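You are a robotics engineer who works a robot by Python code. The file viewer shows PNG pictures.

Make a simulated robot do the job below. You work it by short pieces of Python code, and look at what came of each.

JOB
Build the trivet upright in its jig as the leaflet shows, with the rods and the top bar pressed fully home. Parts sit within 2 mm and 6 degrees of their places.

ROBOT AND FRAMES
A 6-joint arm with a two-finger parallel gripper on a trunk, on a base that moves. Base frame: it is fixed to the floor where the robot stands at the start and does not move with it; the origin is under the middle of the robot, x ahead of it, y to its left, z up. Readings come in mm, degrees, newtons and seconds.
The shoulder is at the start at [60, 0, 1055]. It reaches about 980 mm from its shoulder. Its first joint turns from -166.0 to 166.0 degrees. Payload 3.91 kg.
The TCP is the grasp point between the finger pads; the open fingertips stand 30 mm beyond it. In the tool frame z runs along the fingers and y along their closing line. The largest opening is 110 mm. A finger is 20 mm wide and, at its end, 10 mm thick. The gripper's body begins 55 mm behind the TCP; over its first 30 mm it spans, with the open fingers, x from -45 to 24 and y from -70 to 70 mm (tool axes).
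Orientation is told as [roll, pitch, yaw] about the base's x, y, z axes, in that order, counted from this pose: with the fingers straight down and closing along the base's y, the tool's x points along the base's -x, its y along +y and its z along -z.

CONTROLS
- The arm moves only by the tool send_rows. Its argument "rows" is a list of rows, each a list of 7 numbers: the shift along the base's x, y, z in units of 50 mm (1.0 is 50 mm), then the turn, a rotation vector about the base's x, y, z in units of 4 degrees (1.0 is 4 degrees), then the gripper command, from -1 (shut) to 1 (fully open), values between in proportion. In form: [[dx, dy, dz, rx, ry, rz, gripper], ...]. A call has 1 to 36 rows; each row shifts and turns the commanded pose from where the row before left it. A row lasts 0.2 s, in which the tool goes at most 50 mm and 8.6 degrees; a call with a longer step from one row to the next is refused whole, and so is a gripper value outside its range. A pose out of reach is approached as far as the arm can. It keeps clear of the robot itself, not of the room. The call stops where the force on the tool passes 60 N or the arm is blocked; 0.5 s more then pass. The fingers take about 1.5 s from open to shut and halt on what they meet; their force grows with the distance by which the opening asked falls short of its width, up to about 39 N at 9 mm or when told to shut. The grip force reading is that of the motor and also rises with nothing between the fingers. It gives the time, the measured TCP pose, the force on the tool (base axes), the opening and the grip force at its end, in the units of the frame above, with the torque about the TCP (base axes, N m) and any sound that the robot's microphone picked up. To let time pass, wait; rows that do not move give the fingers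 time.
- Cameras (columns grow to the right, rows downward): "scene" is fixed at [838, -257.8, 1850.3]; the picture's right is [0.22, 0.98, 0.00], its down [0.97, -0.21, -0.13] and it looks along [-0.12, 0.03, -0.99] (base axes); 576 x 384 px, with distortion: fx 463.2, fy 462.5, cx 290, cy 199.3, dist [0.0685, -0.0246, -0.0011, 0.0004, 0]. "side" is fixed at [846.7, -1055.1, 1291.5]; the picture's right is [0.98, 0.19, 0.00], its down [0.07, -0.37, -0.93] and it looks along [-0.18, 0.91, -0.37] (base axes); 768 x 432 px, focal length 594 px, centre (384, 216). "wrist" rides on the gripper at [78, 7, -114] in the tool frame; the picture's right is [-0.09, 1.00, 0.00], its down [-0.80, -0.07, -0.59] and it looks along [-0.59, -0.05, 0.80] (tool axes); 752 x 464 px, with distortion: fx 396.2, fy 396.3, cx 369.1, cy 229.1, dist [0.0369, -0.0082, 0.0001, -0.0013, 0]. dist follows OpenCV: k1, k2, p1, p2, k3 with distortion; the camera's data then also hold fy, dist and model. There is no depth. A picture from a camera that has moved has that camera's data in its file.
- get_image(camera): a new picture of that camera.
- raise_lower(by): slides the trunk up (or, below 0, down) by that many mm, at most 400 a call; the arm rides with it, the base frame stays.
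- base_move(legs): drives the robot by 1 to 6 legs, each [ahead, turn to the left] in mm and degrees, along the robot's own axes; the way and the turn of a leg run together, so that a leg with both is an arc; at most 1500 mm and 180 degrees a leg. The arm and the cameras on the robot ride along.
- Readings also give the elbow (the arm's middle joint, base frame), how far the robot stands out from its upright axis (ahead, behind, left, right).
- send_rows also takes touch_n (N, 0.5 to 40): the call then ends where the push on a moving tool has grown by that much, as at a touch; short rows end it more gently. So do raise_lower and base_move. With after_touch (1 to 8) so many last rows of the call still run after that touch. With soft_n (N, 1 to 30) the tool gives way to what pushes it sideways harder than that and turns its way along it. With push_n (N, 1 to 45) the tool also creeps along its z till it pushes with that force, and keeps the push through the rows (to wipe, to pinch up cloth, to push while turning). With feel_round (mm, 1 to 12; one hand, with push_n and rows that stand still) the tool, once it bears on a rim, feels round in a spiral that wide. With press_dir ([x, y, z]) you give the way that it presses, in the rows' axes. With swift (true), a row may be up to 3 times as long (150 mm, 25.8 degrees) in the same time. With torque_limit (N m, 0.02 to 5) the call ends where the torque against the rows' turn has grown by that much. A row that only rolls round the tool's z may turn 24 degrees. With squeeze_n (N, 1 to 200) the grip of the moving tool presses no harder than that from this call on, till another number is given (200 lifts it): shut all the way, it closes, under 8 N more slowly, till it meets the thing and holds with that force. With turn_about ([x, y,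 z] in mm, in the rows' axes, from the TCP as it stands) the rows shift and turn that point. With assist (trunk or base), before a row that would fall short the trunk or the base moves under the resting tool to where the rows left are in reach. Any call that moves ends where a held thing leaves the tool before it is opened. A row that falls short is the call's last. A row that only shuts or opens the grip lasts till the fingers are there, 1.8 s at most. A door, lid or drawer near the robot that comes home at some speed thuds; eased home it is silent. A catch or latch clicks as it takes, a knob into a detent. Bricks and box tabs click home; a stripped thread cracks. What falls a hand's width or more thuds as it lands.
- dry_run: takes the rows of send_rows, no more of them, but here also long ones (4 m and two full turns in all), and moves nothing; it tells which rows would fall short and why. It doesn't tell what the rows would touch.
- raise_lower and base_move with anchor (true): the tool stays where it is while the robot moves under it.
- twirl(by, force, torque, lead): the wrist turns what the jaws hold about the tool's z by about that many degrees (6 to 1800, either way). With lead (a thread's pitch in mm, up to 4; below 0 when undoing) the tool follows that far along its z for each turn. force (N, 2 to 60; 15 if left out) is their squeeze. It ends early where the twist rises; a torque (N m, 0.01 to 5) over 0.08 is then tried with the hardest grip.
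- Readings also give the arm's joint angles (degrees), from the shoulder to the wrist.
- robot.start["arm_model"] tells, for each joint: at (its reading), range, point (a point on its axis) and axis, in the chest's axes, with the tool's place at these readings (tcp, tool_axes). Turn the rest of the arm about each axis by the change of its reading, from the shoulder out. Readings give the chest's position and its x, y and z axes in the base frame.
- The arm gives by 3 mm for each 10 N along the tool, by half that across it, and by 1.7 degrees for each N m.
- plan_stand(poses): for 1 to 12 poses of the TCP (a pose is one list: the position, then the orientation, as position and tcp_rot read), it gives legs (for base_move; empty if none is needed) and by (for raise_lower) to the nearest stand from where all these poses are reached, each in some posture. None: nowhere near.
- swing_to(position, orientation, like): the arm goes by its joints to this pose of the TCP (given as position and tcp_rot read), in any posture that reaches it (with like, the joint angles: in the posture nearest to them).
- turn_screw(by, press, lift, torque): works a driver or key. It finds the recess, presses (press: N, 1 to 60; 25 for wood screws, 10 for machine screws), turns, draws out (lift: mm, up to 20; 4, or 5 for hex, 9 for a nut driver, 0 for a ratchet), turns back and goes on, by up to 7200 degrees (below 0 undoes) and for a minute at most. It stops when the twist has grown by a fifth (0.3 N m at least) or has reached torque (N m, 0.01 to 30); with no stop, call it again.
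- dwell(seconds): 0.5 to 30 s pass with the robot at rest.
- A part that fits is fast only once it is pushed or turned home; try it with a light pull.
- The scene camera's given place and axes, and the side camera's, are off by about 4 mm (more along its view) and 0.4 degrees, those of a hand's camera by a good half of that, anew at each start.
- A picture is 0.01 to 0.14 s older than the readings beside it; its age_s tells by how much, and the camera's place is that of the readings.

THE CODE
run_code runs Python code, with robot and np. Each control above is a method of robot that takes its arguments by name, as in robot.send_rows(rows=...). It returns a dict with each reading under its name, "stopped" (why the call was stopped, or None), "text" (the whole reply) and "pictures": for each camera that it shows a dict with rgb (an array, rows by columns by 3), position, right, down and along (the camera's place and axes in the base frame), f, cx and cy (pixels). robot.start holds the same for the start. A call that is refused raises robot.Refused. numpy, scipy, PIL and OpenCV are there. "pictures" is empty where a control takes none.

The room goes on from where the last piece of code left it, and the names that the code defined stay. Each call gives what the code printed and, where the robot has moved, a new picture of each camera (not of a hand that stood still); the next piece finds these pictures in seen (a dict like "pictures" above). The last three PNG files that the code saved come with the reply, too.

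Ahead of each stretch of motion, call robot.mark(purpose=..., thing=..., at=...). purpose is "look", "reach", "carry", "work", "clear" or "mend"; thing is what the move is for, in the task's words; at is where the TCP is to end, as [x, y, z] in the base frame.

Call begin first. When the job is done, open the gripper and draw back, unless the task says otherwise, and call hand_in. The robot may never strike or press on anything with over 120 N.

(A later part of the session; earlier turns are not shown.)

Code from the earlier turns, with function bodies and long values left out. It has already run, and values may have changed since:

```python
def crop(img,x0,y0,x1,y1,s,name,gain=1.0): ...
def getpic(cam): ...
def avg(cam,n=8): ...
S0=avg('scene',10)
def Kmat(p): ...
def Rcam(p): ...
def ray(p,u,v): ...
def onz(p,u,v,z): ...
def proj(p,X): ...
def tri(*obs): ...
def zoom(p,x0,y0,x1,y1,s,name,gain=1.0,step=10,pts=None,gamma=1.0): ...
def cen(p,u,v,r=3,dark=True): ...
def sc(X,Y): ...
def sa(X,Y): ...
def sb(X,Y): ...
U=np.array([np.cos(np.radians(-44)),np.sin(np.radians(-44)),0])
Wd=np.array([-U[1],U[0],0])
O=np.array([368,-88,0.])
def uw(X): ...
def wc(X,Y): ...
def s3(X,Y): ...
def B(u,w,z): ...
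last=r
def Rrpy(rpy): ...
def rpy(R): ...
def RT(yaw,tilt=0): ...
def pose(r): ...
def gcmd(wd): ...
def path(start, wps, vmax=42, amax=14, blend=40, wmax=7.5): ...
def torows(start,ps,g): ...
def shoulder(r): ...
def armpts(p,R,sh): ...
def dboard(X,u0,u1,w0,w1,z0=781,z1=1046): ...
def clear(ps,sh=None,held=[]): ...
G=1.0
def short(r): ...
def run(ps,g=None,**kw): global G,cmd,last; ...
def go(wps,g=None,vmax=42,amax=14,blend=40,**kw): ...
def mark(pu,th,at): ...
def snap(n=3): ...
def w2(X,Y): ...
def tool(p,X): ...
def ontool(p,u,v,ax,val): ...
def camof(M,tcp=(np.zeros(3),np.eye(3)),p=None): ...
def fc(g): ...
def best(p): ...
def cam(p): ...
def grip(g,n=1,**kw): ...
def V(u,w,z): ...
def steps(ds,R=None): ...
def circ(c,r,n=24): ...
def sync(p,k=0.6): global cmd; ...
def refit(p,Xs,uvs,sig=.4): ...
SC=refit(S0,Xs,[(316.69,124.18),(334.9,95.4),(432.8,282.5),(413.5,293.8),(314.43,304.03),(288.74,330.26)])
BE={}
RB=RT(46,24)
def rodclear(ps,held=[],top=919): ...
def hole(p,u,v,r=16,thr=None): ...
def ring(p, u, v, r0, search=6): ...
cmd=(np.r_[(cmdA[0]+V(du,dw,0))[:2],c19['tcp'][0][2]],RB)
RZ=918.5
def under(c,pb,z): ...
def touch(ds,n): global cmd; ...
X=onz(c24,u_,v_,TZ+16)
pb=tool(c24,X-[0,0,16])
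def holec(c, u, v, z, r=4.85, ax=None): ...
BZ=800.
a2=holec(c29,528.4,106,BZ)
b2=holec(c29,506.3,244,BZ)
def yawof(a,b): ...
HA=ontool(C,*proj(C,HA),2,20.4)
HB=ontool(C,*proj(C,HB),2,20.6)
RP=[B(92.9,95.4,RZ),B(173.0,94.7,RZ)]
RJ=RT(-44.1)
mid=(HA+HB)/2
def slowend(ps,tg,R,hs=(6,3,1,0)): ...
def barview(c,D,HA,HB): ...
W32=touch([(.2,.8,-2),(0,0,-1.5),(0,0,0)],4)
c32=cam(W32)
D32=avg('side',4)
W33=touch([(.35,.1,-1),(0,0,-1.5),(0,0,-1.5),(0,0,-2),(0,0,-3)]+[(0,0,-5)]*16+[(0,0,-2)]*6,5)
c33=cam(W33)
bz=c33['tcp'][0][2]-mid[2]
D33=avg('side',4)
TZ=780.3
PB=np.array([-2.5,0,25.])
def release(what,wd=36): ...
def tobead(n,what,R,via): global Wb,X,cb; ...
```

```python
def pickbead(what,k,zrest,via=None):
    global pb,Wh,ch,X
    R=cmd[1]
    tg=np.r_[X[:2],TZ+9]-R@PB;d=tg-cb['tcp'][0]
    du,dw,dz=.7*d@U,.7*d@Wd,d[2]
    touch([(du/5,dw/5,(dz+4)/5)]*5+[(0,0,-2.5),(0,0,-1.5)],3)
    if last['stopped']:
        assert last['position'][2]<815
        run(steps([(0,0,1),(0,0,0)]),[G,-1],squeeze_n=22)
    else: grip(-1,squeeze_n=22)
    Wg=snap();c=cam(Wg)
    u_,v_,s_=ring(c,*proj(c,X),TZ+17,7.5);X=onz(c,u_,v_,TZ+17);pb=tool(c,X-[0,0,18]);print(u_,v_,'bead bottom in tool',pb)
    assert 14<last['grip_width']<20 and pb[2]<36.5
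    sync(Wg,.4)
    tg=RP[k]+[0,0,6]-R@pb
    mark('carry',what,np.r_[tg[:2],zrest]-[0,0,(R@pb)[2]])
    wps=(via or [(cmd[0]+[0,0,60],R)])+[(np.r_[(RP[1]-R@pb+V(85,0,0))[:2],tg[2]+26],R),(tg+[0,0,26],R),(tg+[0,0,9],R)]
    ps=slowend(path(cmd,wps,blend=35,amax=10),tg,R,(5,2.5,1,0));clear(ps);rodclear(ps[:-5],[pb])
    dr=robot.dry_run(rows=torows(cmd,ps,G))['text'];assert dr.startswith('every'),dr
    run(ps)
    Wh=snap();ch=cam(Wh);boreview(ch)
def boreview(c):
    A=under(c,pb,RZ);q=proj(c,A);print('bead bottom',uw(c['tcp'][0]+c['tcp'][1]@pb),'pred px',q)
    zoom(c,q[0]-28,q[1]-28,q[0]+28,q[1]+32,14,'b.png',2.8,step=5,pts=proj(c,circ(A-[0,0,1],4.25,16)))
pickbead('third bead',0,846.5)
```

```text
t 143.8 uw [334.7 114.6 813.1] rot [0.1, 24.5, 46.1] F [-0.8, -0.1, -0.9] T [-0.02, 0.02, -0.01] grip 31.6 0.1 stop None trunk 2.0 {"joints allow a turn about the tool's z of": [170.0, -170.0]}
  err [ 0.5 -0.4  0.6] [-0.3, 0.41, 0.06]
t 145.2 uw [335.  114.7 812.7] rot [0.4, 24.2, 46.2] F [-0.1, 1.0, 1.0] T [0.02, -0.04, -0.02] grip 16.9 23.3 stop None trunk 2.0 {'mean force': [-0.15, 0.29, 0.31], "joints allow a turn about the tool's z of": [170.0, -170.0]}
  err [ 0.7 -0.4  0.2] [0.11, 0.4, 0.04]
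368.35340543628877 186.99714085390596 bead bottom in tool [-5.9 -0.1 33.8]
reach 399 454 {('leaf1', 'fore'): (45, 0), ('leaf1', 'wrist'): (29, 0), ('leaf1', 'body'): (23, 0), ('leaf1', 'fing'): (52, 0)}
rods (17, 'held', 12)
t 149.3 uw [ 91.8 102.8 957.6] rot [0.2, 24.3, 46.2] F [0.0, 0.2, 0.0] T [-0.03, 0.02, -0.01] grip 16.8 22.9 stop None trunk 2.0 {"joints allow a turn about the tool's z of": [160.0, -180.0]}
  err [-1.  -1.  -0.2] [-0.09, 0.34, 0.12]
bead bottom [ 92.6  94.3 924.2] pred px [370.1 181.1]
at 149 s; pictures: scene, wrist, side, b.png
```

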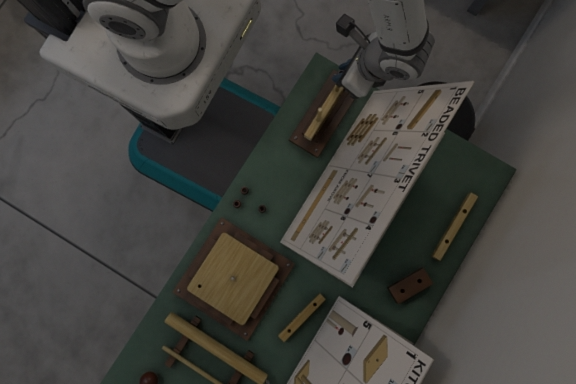

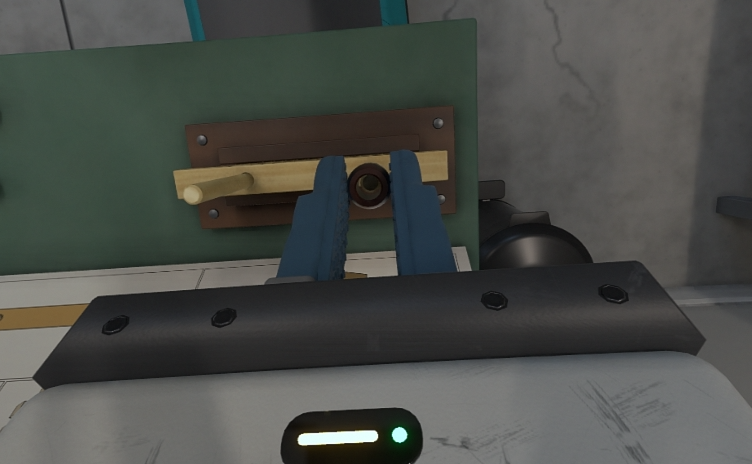

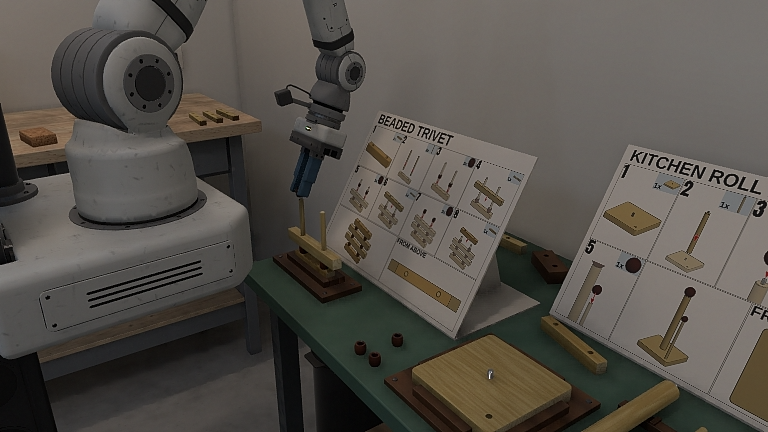

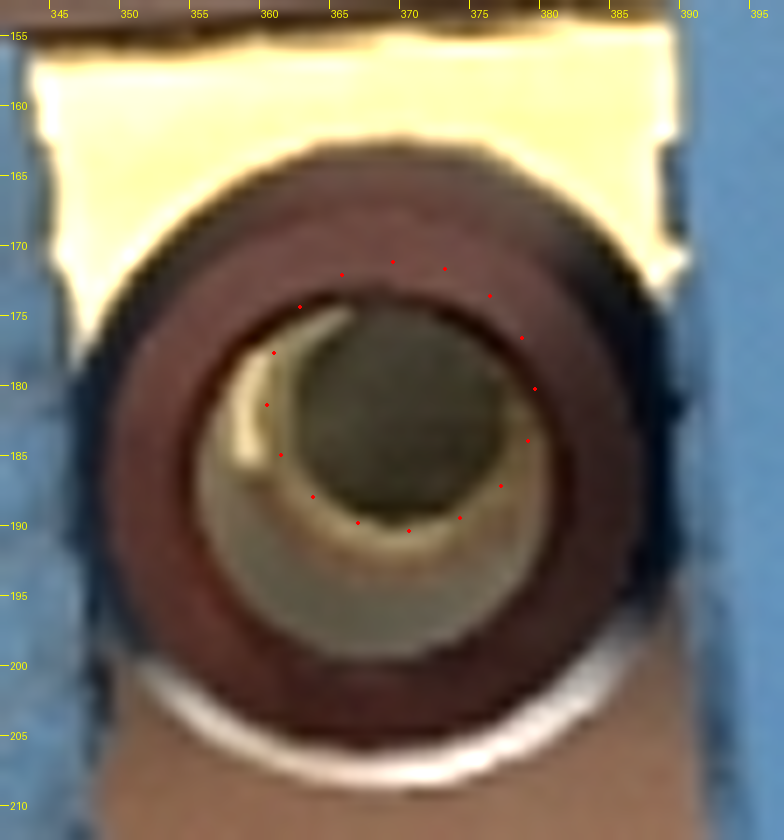

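```python
def thread(du,dw,zrest,c,n=6):
    z0=(c['tcp'][0]+c['tcp'][1]@pb)[2]
    ds=[(du,dw,-1.5),(0,0,-2),(0,0,-2),(0,0,-2.5),(0,0,-3)]
    rem=z0-11-(zrest+4);m=int(np.ceil(rem/5));ds+=[(0,0,-rem/m)]*m+[(0,0,-2)]*4
    p=touch(ds,n);c=cam(p);bz=(c['tcp'][0]+c['tcp'][1]@pb);print('bead bottom',uw(bz))
    if bz[2]>zrest+4.5: boreview(c)
    return bz[2]<zrest+4.5,c
RP[0]=(RP[0]+onz(ch,370,181.9,RZ))/2;RP[1]=(RP[1]+onz(ch,*cen(Wh,192,194,11,False),RZ))/2;print([uw(q) for q in RP])
ok,ch=thread(0,.15,846.5,ch)
if ok:
    release('third bead',32)
    s=tobead('b4','fourth bead',RB,[(np.r_[(cmd[0]+V(0,10,0))[:2],985],cmd[1]),(B(280,105,975),RB)])
```

```text
[array([ 92.8,  95. , 918.5]), array([173.1,  94.5, 918.5])]
t 154.4 uw [ 92.4 104.1 880.2] rot [0.2, 24.3, 46.2] F [0.1, 0.3, 1.9] T [-0.01, 0.0, -0.02] grip 16.8 22.1 stop stopped in row 22: the force on the tool changed by as much as was asked; the commanded pose now lies on the row's line, as far along as the tool got trunk 2.0 {"joints allow a turn about the tool's z of": [160.0, -180.0], 'stopped in row 22': "the force on the tool changed by as much as was asked; the commanded pose now lies on the row's line, as far along as the tool got"}
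bead bottom [ 93.7  95.5 847. ]
t 155.2 uw [ 93.2 101.8 879.3] rot [0.2, 24.3, 46.2] F [0.0, 0.6, 0.2] T [0.01, -0.01, 0.04] grip 31.8 0.0 stop None trunk 2.0 {'mean force': [-0.11, 0.47, 0.37], "joints allow a turn about the tool's z of": [160.0, -180.0]}
  err [ 0.5 -2.  -1. ] [-0.09, 0.34, 0.12]
reach 402 448 {('leaf1', 'body'): (50, 14), ('leaf1', 'wrist'): (57, 14)}
rods (31, 'fing', 0)
t 158.6 uw [405.6  94.6 841.5] rot [0.2, 24.3, 46.2] F [-0.5, -0.1, -0.2] T [-0.03, -0.02, 0.0] grip 31.8 0.1 stop None trunk 2.0 {"joints allow a turn about the tool's z of": [170.0, -160.0]}
  err [ 1.1 -0.5 -1.7] [-0.09, 0.34, 0.12]
377.04401440333845 178.24849253855464 14.68076229095459 [402.9  86.6 797.3]
at 159 s; pictures: scene, wrist, side, a.png
```

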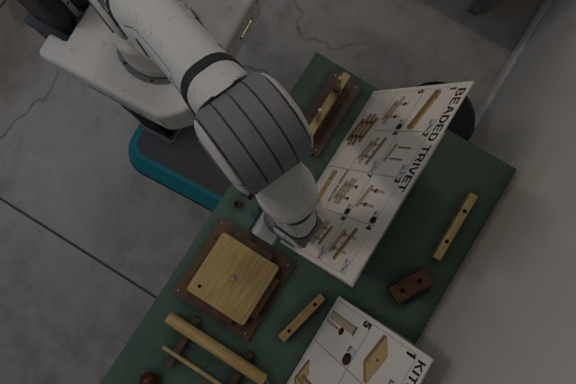

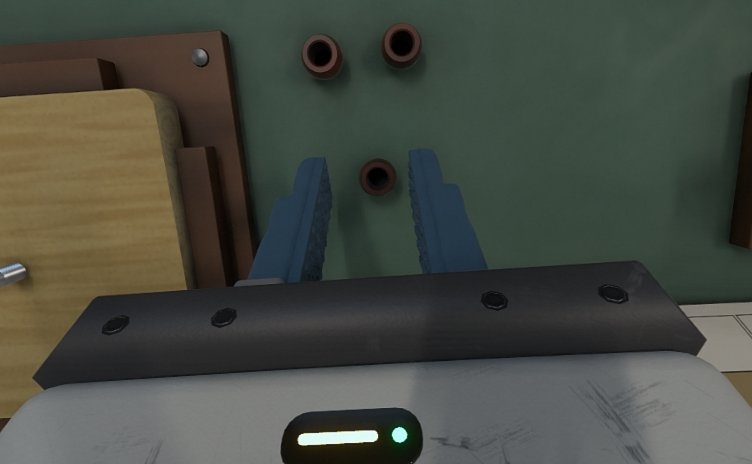

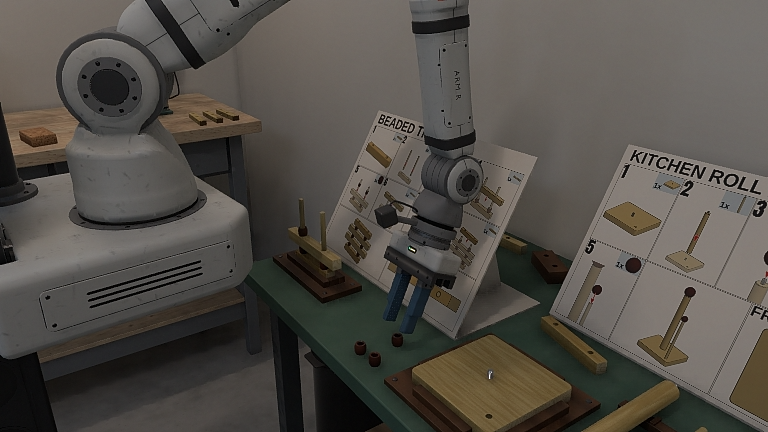

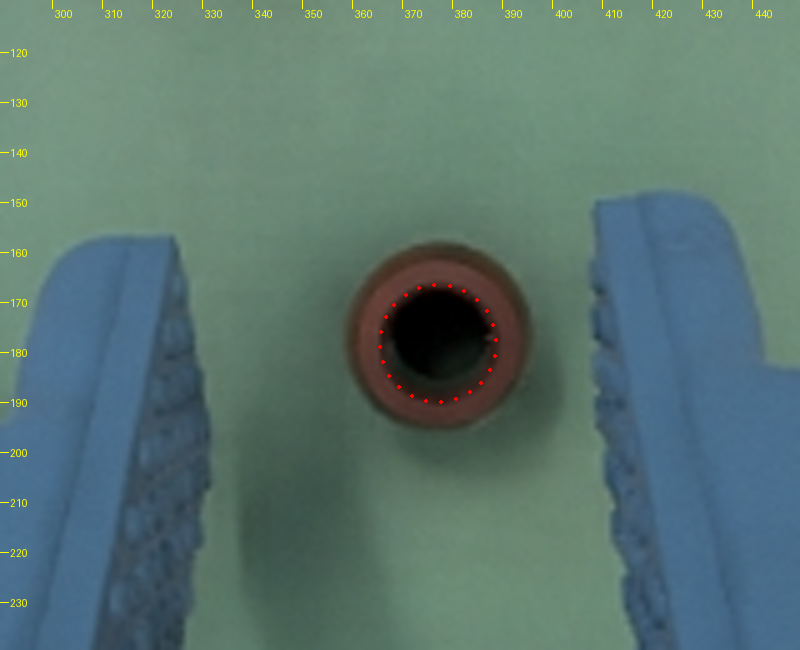

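```python
for n in('b3','b5'):
    u_,v_,s_=ring(cb,*proj(cb,BE[n]),TZ+17,9);BE[n]=onz(cb,u_,v_,TZ+17);print(n,uw(BE[n]))
pickbead('fourth bead',1,846.5)
```

```text
b3 [388.4  30.8 797.3]
b5 [423.4  32.  797.3]
t 160.4 uw [402.8  93.3 811.5] rot [0.1, 24.4, 46.0] F [0.4, -0.2, -0.8] T [-0.01, -0.01, 0.01] grip 31.8 0.0 stop None trunk 2.0 {"joints allow a turn about the tool's z of": [170.0, -170.0]}
  err [ 0.4 -1.1 -2.6] [-0.22, 0.34, -0.04]
t 161.6 uw [403.   93.3 811.7] rot [0.1, 24.5, 46.0] F [-0.5, -0.4, 0.5] T [-0.01, 0.01, -0.01] grip 16.6 22.8 stop None trunk 2.0 {'mean force': [0.01, -0.44, 0.53], "joints allow a turn about the tool's z of": [170.0, -170.0]}
  err [ 0.6 -1.1 -2.4] [-0.3, 0.41, -0.04]
368.67698916428066 188.18668120916254 bead bottom in tool [-6.6  0.  33.9]
reach 398 454 {('leaf1', 'fore'): (63, 0), ('leaf1', 'wrist'): (48, 0), ('leaf1', 'body'): (41, 0), ('leaf1', 'fing'): (70, 0)}
rods (17, 'held', 11)
t 165.3 uw [173.1 100.3 960. ] rot [0.1, 24.5, 46.0] F [-0.1, 0.3, -0.4] T [-0.01, -0.02, -0.04] grip 16.6 22.4 stop None trunk 2.0 {"joints allow a turn about the tool's z of": [160.0, -170.0]}
  err [-0.  -1.9  1.9] [-0.3, 0.41, -0.04]
bead bottom [172.7  92.8 926. ] pred px [370.7 182. ]
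at 165 s; pictures: scene, wrist, side, b.png
```

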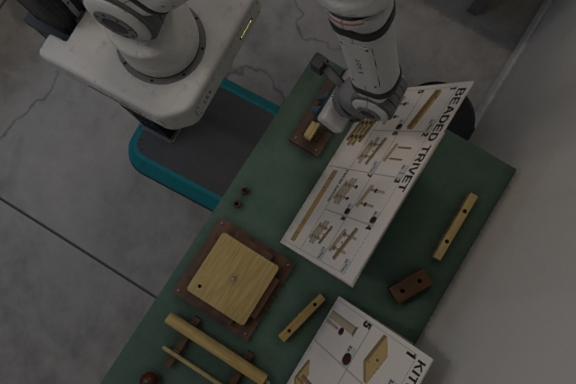

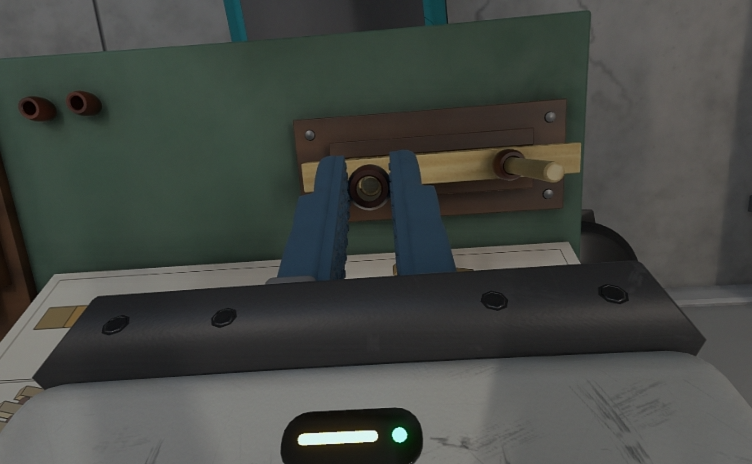

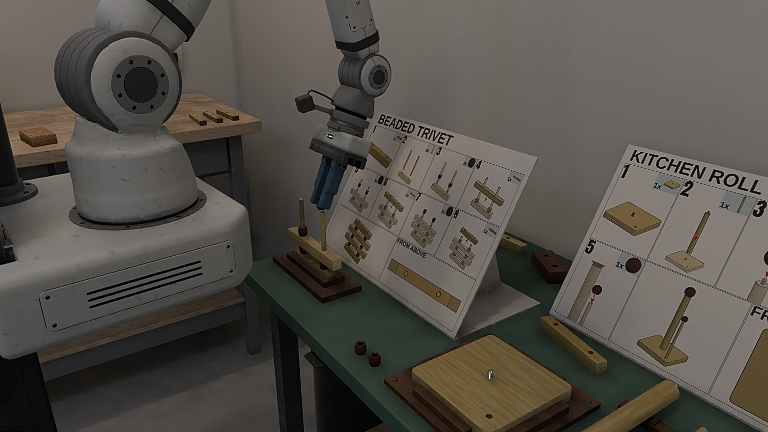

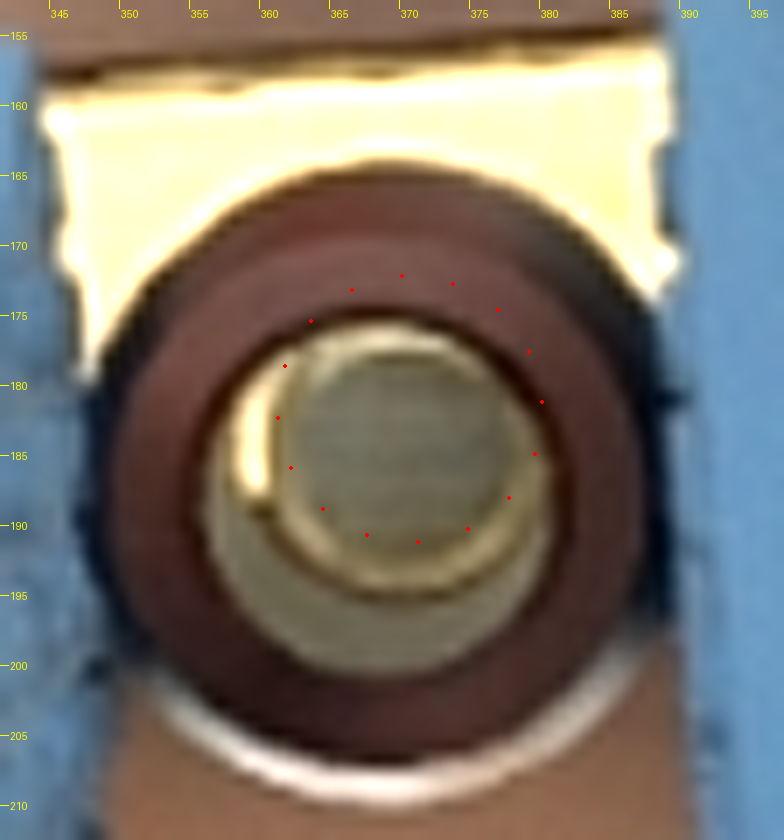

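```python
print(uw(onz(ch,370.3,185.1,RZ)),uw(onz(ch,*cen(Wh,554,172,11,False),RZ)))
ok,ch=thread(0.05,1.0,846.5,ch)
if ok: release('fourth bead',38)
```

```text
[173.   94.2 918.5] [ 92.7  94.7 918.5]
t 170.2 uw [171.7 101.8 880.6] rot [0.1, 24.5, 46.0] F [0.0, -0.2, 1.4] T [-0.01, -0.01, 0.02] grip 16.6 22.3 stop stopped in row 22: the force on the tool changed by as much as was asked; the commanded pose now lies on the row's line, as far along as the tool got trunk 2.0 {"joints allow a turn about the tool's z of": [170.0, -170.0], 'stopped in row 22': "the force on the tool changed by as much as was asked; the commanded pose now lies on the row's line, as far along as the tool got"}
bead bottom [172.   94.3 847.1]
t 171.1 uw [171.6 101.9 880.3] rot [0.1, 24.5, 46.0] F [-0.2, -0.3, 1.1] T [0.01, 0.01, -0.01] grip 38.3 0.0 stop None trunk 2.0 {'mean force': [-0.02, -0.09, 0.25], "joints allow a turn about the tool's z of": [170.0, -170.0]}
  err [-1.6 -1.3 -0.4] [-0.3, 0.41, -0.04]
at 171 s; pictures: scene, wrist, side
```

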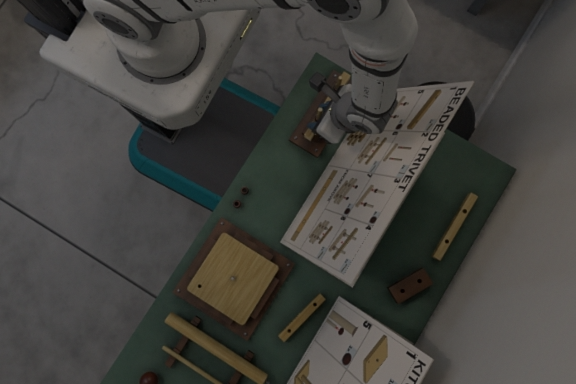

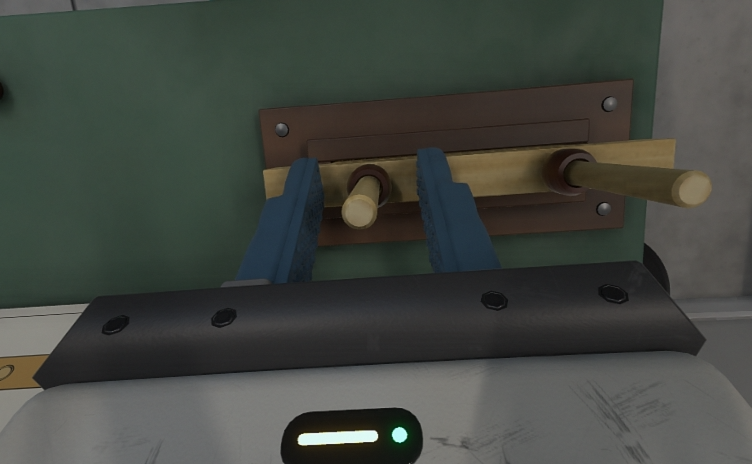

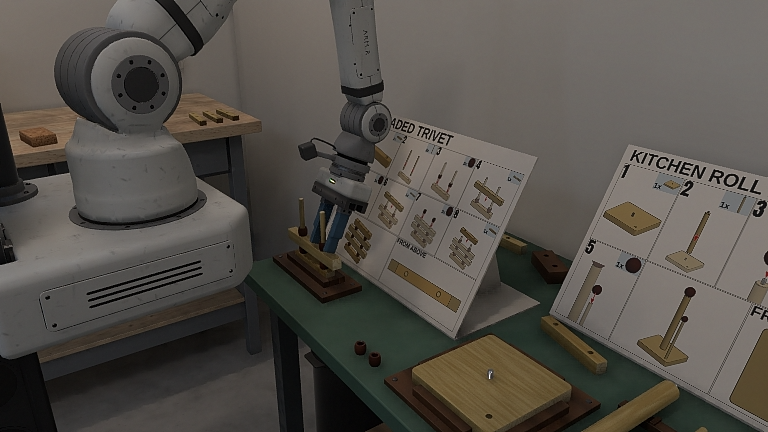

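```python
R=RT(-44.5)
tg=np.r_[((a2+b2)/2+V(13,0,0))[:2],TZ+9+30]
mark('reach','second long bar',tg)
wps=[(cmd[0]+V(0,12,110),RB),(B(187,200,1135),RT(10,12)),(B(218,440,1135),R),(tg+V(0,-14,110),R),(tg+V(0,-8,45),R)]
ps=path(cmd,wps,blend=50);clear(ps);rodclear(ps[4:])
dr=robot.dry_run(rows=torows(cmd,ps,G))['text'];print(dr)
run(ps,gcmd(38))
W34=snap();c34=cam(W34)
a=holec(c34,*proj(c34,a2),BZ-.7);b=holec(c34,*proj(c34,b2),BZ-.7);print(uw(a),uw(b),np.linalg.norm(b-a),yawof(a,b))
zoom(W34,280,0,600,290,3.5,'a.png',3,step=20,pts=np.r_[proj(c34,circ(a,4.85)),proj(c34,circ(b,4.85))])
zoom(S0,480,0,560,110,8,'b.png',2.2,pts=proj(SC,[B(u,w,0) for u in(-600,-700,-800) for w in (520,545,570)]))
```

```text
reach 416 693 {('leaf1', 'body'): (64, 19), ('leaf1', 'fing'): (54, 11), ('wall', 'body'): (4, 24), ('wall', 'fore'): (37, 24), ('wall', 'wrist'): (33, 24), ('wall', 'cam'): (45, 24), ('wall', 'fing'): (44, 24)}
rods (86, 'fing', 0)
every row is in reach
t 176.7 uw [220.8 469.3 866.4] rot [0.0, 0.1, -44.6] F [0.3, -0.3, 0.4] T [0.0, -0.01, 0.0] grip 38.3 0.1 stop None trunk 2.0 {"joints allow a turn about the tool's z of": [80.0, -260.0]}
  err [-1.9 -1.2  2.1] [0.07, 0.07, -0.1]
[170.4 479.3 799.3] [250.7 478.6 799.3] 80.3931103090145 -44.49458379331073
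at 177 s; pictures: scene, wrist, side, a.png, b.png
```

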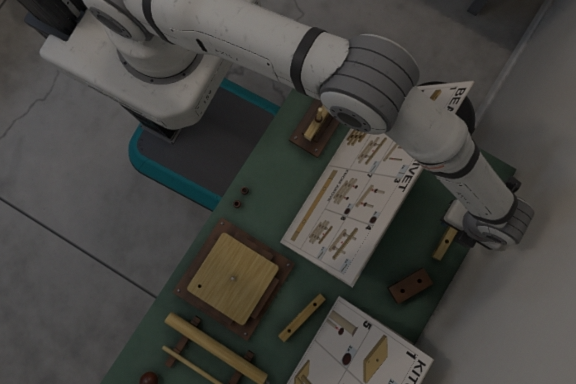

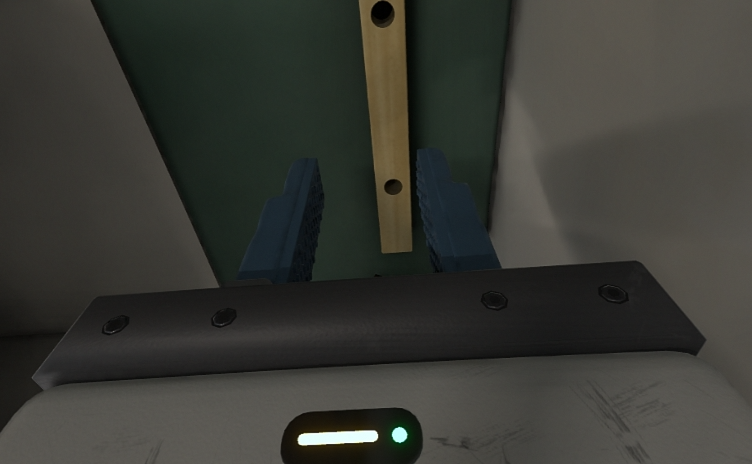

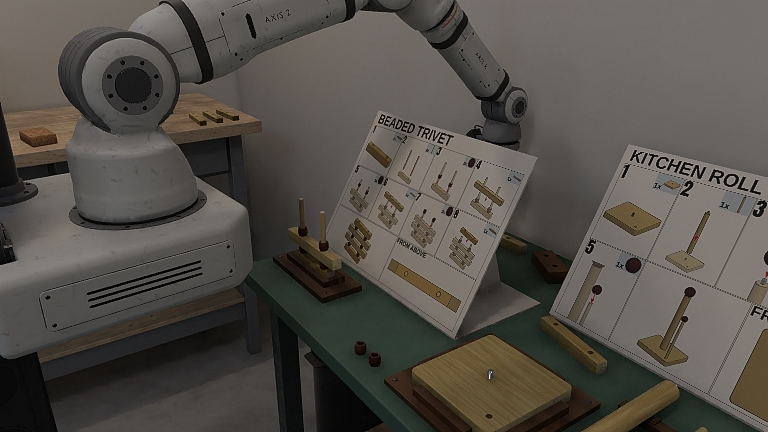

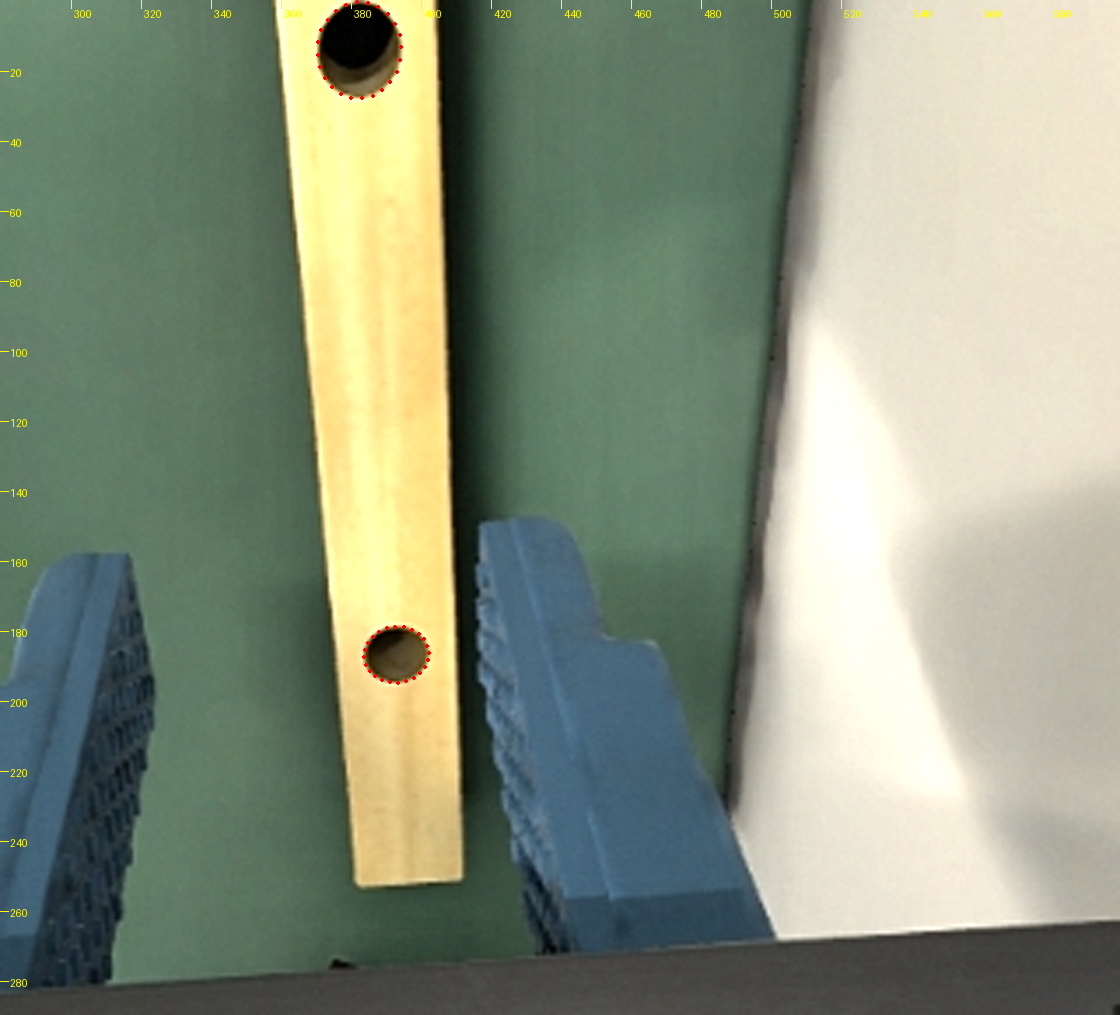

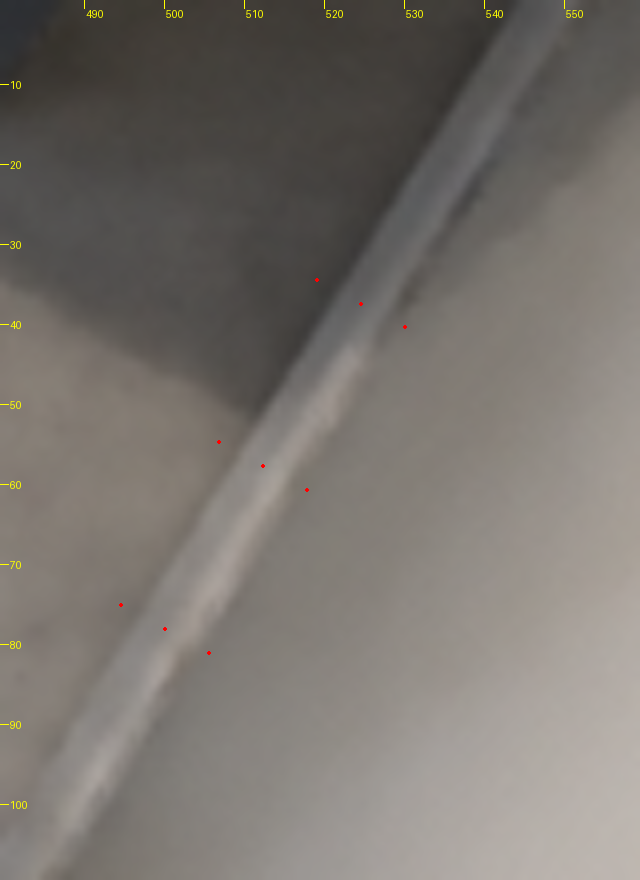

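```python
tg=np.r_[((a+b)/2+V(12.5,-1,0))[:2],TZ+9+30];d=tg-c34['tcp'][0];print(uw(O+d))
ps=path(cmd,[(cmd[0]+d+[0,0,20],R),(cmd[0]+d,R)],vmax=8,amax=3,blend=10)
run(ps,touch_n=4)
assert not last['stopped']
grip(-1,squeeze_n=200)
W35=snap();c35=cam(W35)
a=holec(c35,*proj(c35,a),BZ-.7);b=holec(c35,*proj(c35,b),BZ-.7);HA,HB=tool(c35,a),tool(c35,b);print(HA,HB,rpy(c35['tcp'][1]))
assert 15<last['grip_width']<19 and abs(HA[1])<1.2 and abs(HB[1])<1.2
sync(W35,.3)
mid=(HA+HB)/2;mid[2]+=18.6
RP=[B(92.8,95.1,RZ),B(173.0,94.5,RZ)]
tg=(RP[0]+RP[1])/2+[0,0,6]-RJ@mid
mark('carry','second long bar',tg-[0,0,60])
wps=[(cmd[0]+V(0,-12,90),cmd[1]),(B(205,440,1135),RJ),(B(165,215,1135),RJ),(tg+[0,0,60],RJ),(tg+[0,0,11],RJ)]
ps=slowend(path(cmd,wps,blend=50,amax=10),tg,RJ);clear(ps,held=[[x,y,40] for x in(-71,99) for y in(-9,9)])
run(ps)
W36=snap();c36=cam(W36);D36=avg('side',4)
barview(c36,D36,HA,HB)
```

```text
[  1.    9.2 -47.3]
t 179.2 uw [222.2 478.6 816.3] rot [-0.1, 0.1, -44.6] F [0.5, 0.3, -0.4] T [0.04, 0.02, 0.0] grip 38.3 0.0 stop None trunk 2.0 {"joints allow a turn about the tool's z of": [80.0, -260.0]}
  err [-1.5 -1.1 -0.7] [-0.0, 0.14, -0.1]
t 180.2 uw [222.2 478.7 815.9] rot [-0.1, 0.1, -44.6] F [0.2, 0.4, -0.1] T [0.05, 0.0, -0.02] grip 16.9 39.0 stop None trunk 2.0 {'mean force': [0.07, -0.24, 0.01], "joints allow a turn about the tool's z of": [80.0, -260.0]}
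  err [-1.5 -0.9 -1.1] [-0.0, 0.14, -0.1]
[52.2 -0.2 16.9] [-27.9  -0.2  16.8] [ -0.1   0.1 -44.5]
reach 324 707 {('wall', 'fore'): (29, 0), ('leaf1', 'fore'): (57, 0), ('wall', 'wrist'): (25, 0), ('wall', 'body'): (-3, 0), ('wall', 'cam'): (37, 0), ('wall', 'fing'): (37, 0), ('wall', 'held'): (57, 0), ('leaf1', 'body'): (65, 5), ('leaf1', 'fing'): (56, 11), ('leaf1', 'held'): (47, 12)}
t 186.1 uw [143.2  94.7 960.3] rot [0.3, 0.0, -44.0] F [0.4, 0.8, 0.3] T [0.0, 0.02, -0.04] grip 16.8 38.8 stop None trunk 2.0 {"joints allow a turn about the tool's z of": [60.0, -280.0]}
  err [-1.9 -0.3  0.3] [0.22, -0.21, 0.1]
holes over [ 90.9  94.2 918.5] [171.   94.3 918.5] bottom z 924.7959186463775 [0.19, 0.0, -44.0]
at 186 s; pictures: scene, wrist, side, a.png, b.png
```

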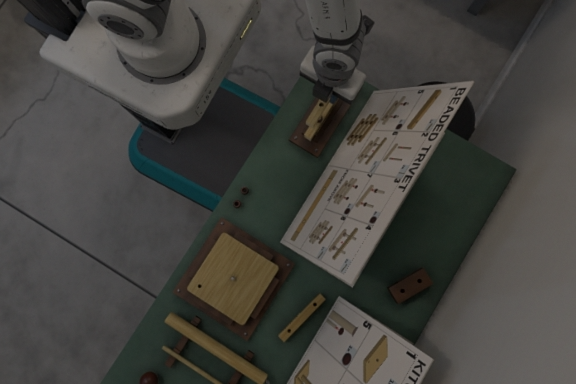

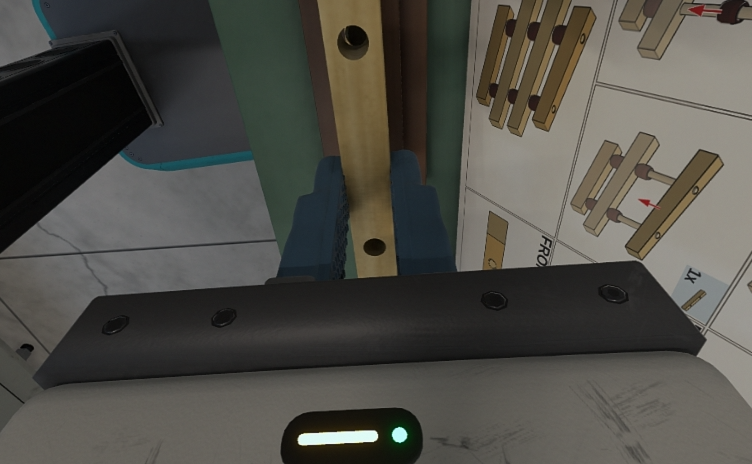

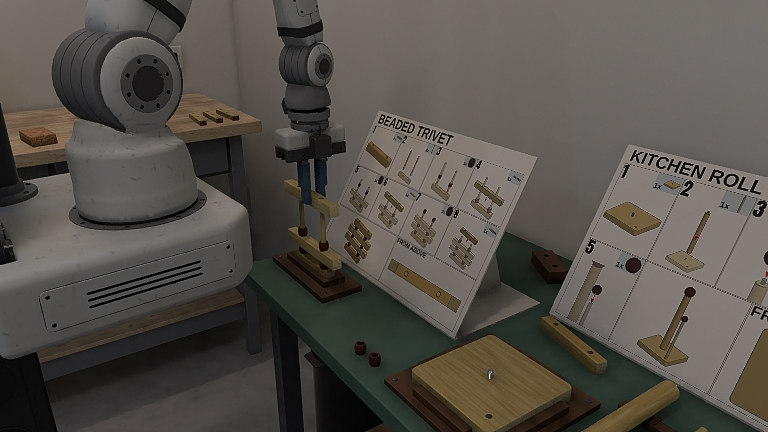

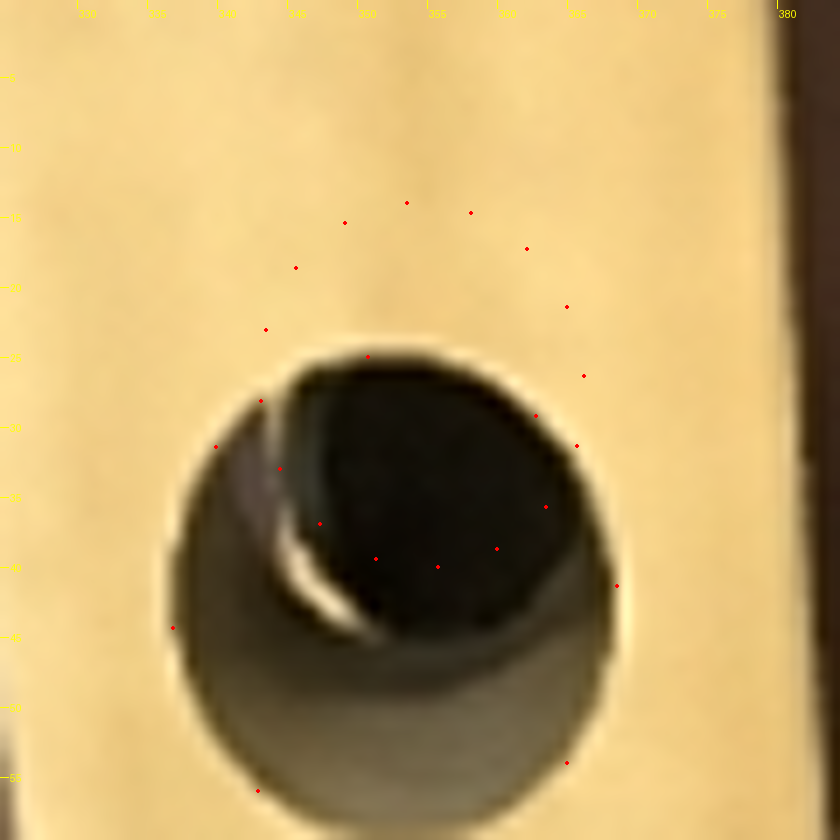

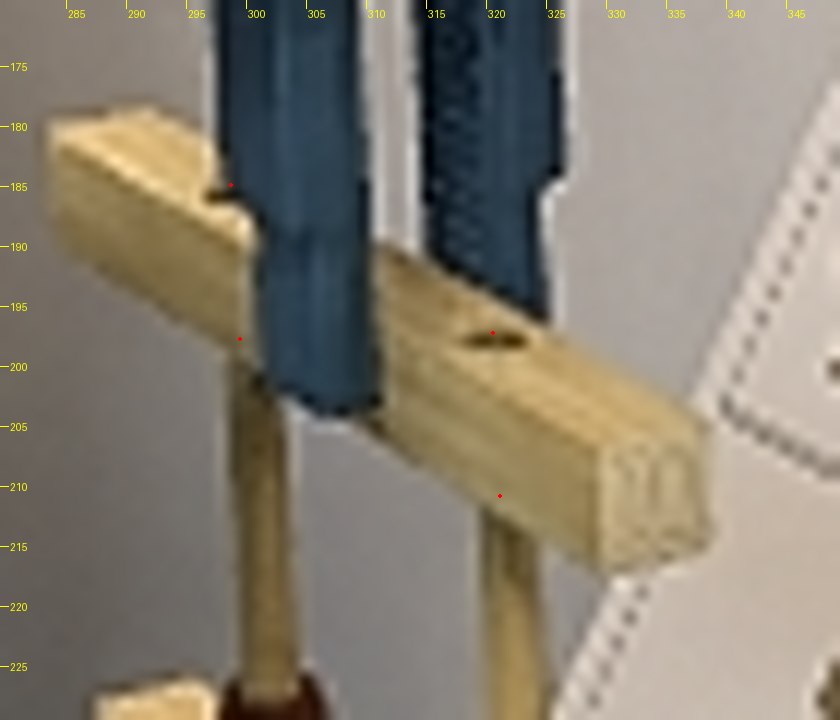

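```python
run(steps([(1.2,0,-1.5),(0,0,-1.5),(0,0,0)],RT(-44.5)),touch_n=4)
W37=snap();c37=cam(W37);D37=avg('side',4)
barview(c37,D37,HA,HB)
```

```text
t 186.9 uw [144.2  93.  957. ] rot [0.2, 0.0, -44.5] F [0.4, 0.5, -0.7] T [0.01, 0.03, -0.01] grip 16.8 39.1 stop None trunk 2.0 {"joints allow a turn about the tool's z of": [60.0, -280.0]}
  err [-2.1 -2.   0. ] [0.14, -0.14, 0.0]
holes over [ 92.9  93.4 918.5] [173.   92.7 918.5] bottom z 921.7216642042748 [0.18, 0.02, -44.5]
at 187 s; pictures: scene, wrist, side, a.png, b.png
```

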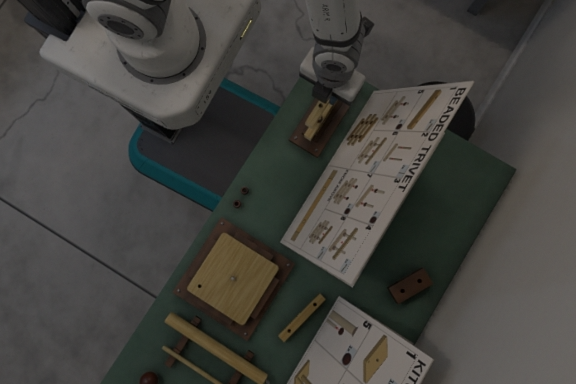

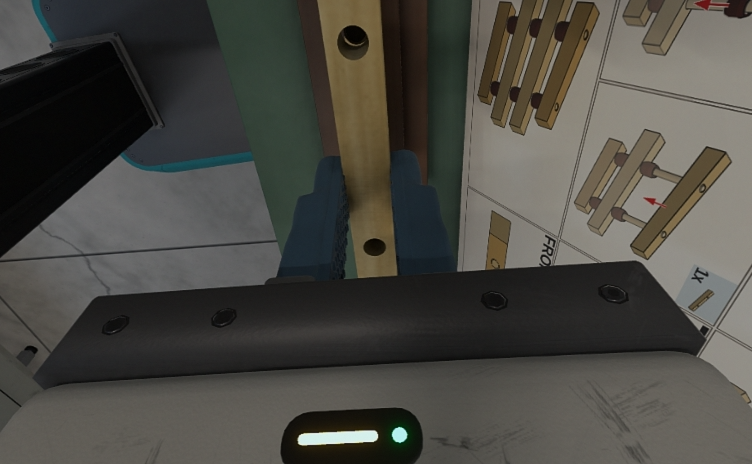

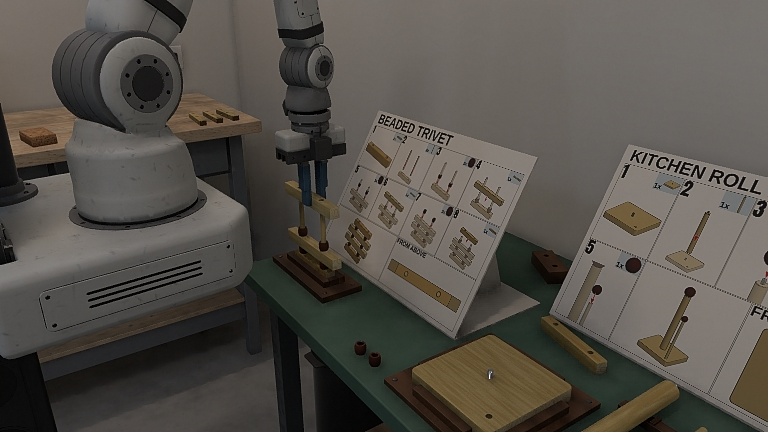

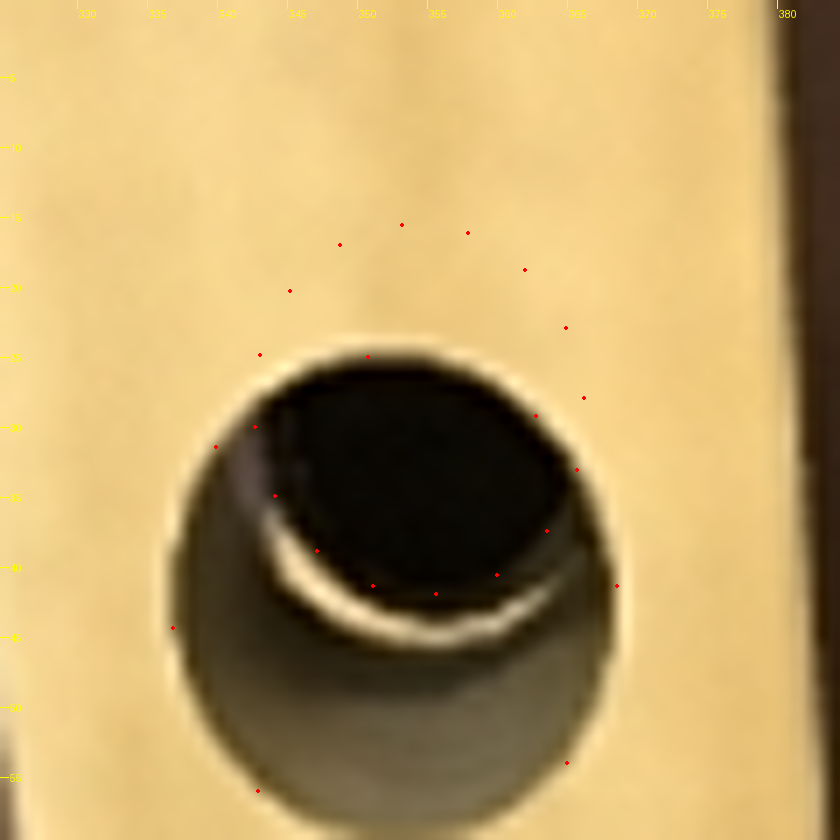

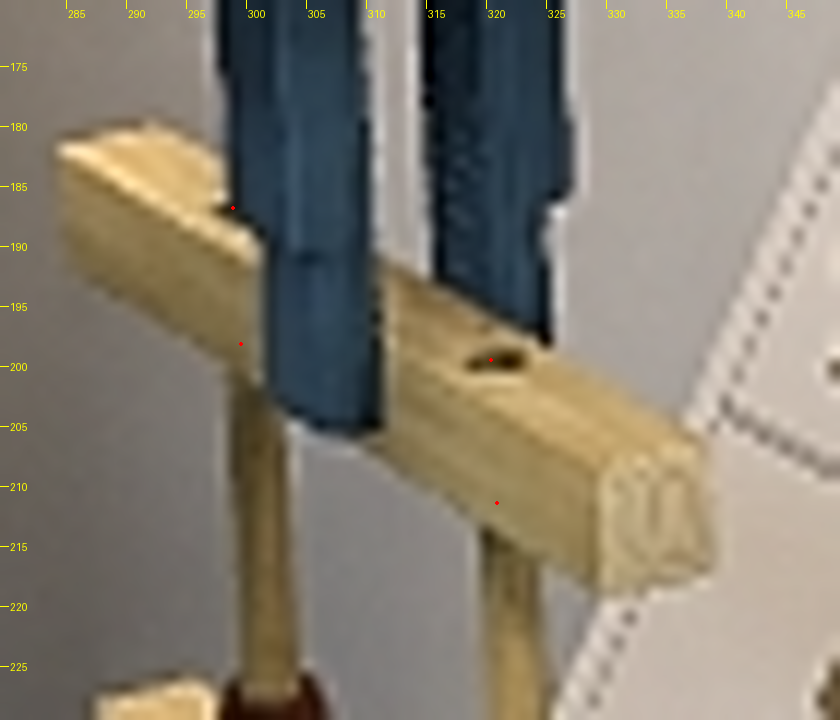

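```python
W38=touch([(.3,.2,-1),(0,0,-1.5),(0,0,-1.5),(0,0,-2),(0,0,-3)]+[(0,0,-5)]*9+[(0,0,-2)]*5,5);c38=cam(W38)
bz=c38['tcp'][0][2]-mid[2];print(bz)
D38=avg('side',4)
if bz>900: barview(c38,D38,HA,HB)
else: zoom(D38,275,180,355,290,9,'b.png',2)
```

```text
t 190.9 uw [145.1  93.8 898.9] rot [0.1, 0.1, -44.5] F [0.7, 0.0, 1.0] T [0.0, 0.01, 0.04] grip 16.8 38.7 stop stopped in row 17: the force on the tool changed by as much as was asked; the commanded pose now lies on the row's line, as far along as the tool got trunk 2.0 {"joints allow a turn about the tool's z of": [170.0, -360.0], 'stopped in row 17': "the force on the tool changed by as much as was asked; the commanded pose now lies on the row's line, as far along as the tool got"}
864.1916881013743
at 191 s; pictures: scene, wrist, side, b.png
```

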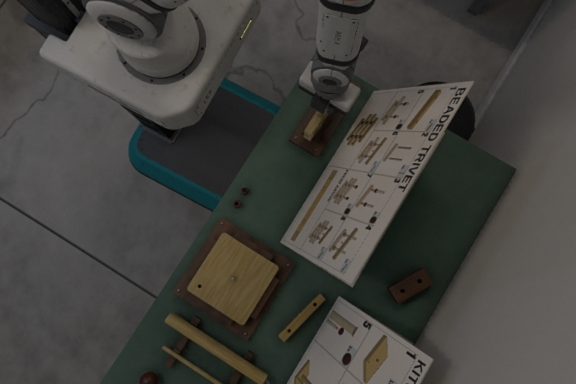

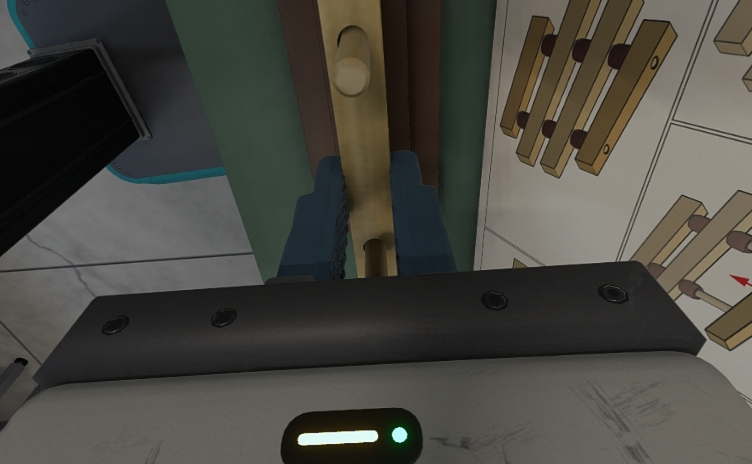

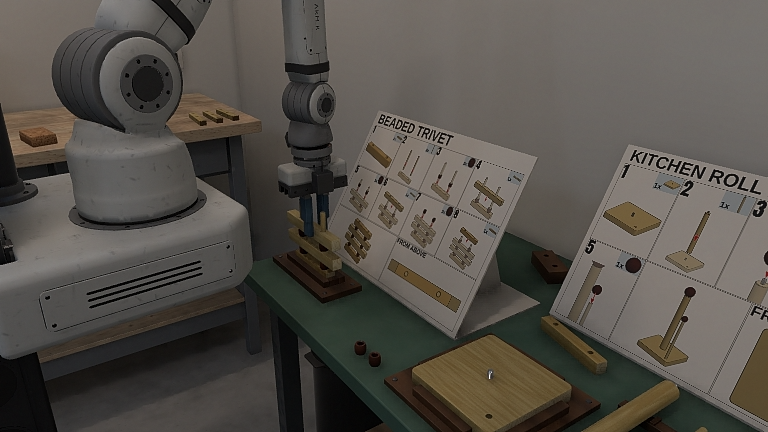

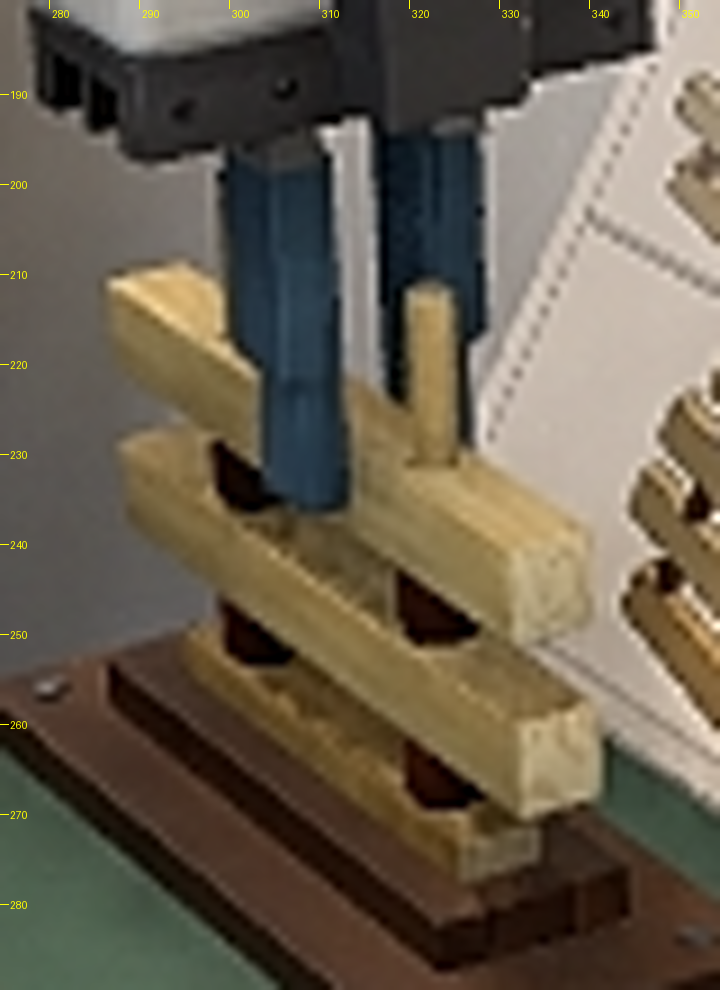

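```python
release('second long bar')
RV=RT(-44,24)
s=tobead('b3','fifth bead',RV,[(np.r_[cmd[0][:2],985],cmd[1]),(B(290,85,975),RT(-44,18))])
print(last['joint angles'])
```

```text
t 191.6 uw [144.9  93.9 898.7] rot [0.1, 0.1, -44.5] F [-0.5, -0.2, 1.7] T [0.0, 0.0, 0.02] grip 35.8 0.0 stop None trunk 2.0 {'mean force': [0.26, -0.33, 0.22], "joints allow a turn about the tool's z of": [170.0, -360.0]}
  err [-1.7 -1.2 -1. ] [0.14, 0.0, -0.0]
reach 302 369 {}
rods (40, 'fing', 0)
t 194.8 uw [395.6  29.9 845. ] rot [0.2, 23.9, -43.6] F [0.1, 0.3, 0.2] T [0.01, 0.05, 0.01] grip 31.7 0.0 stop None trunk 2.0 {"joints allow a turn about the tool's z of": [180.0, -160.0]}
  err [-0.7 -0.9  1.8] [0.06, -0.2, 0.32]
370.27696039386603 181.05619289370358 14.11373233795166 [388.6  29.5 797.3]
[47.1, 51.3, 0.0, 134.7, 57.9, 20.3, -12.9]
at 195 s; pictures: scene, wrist, side, a.png
```

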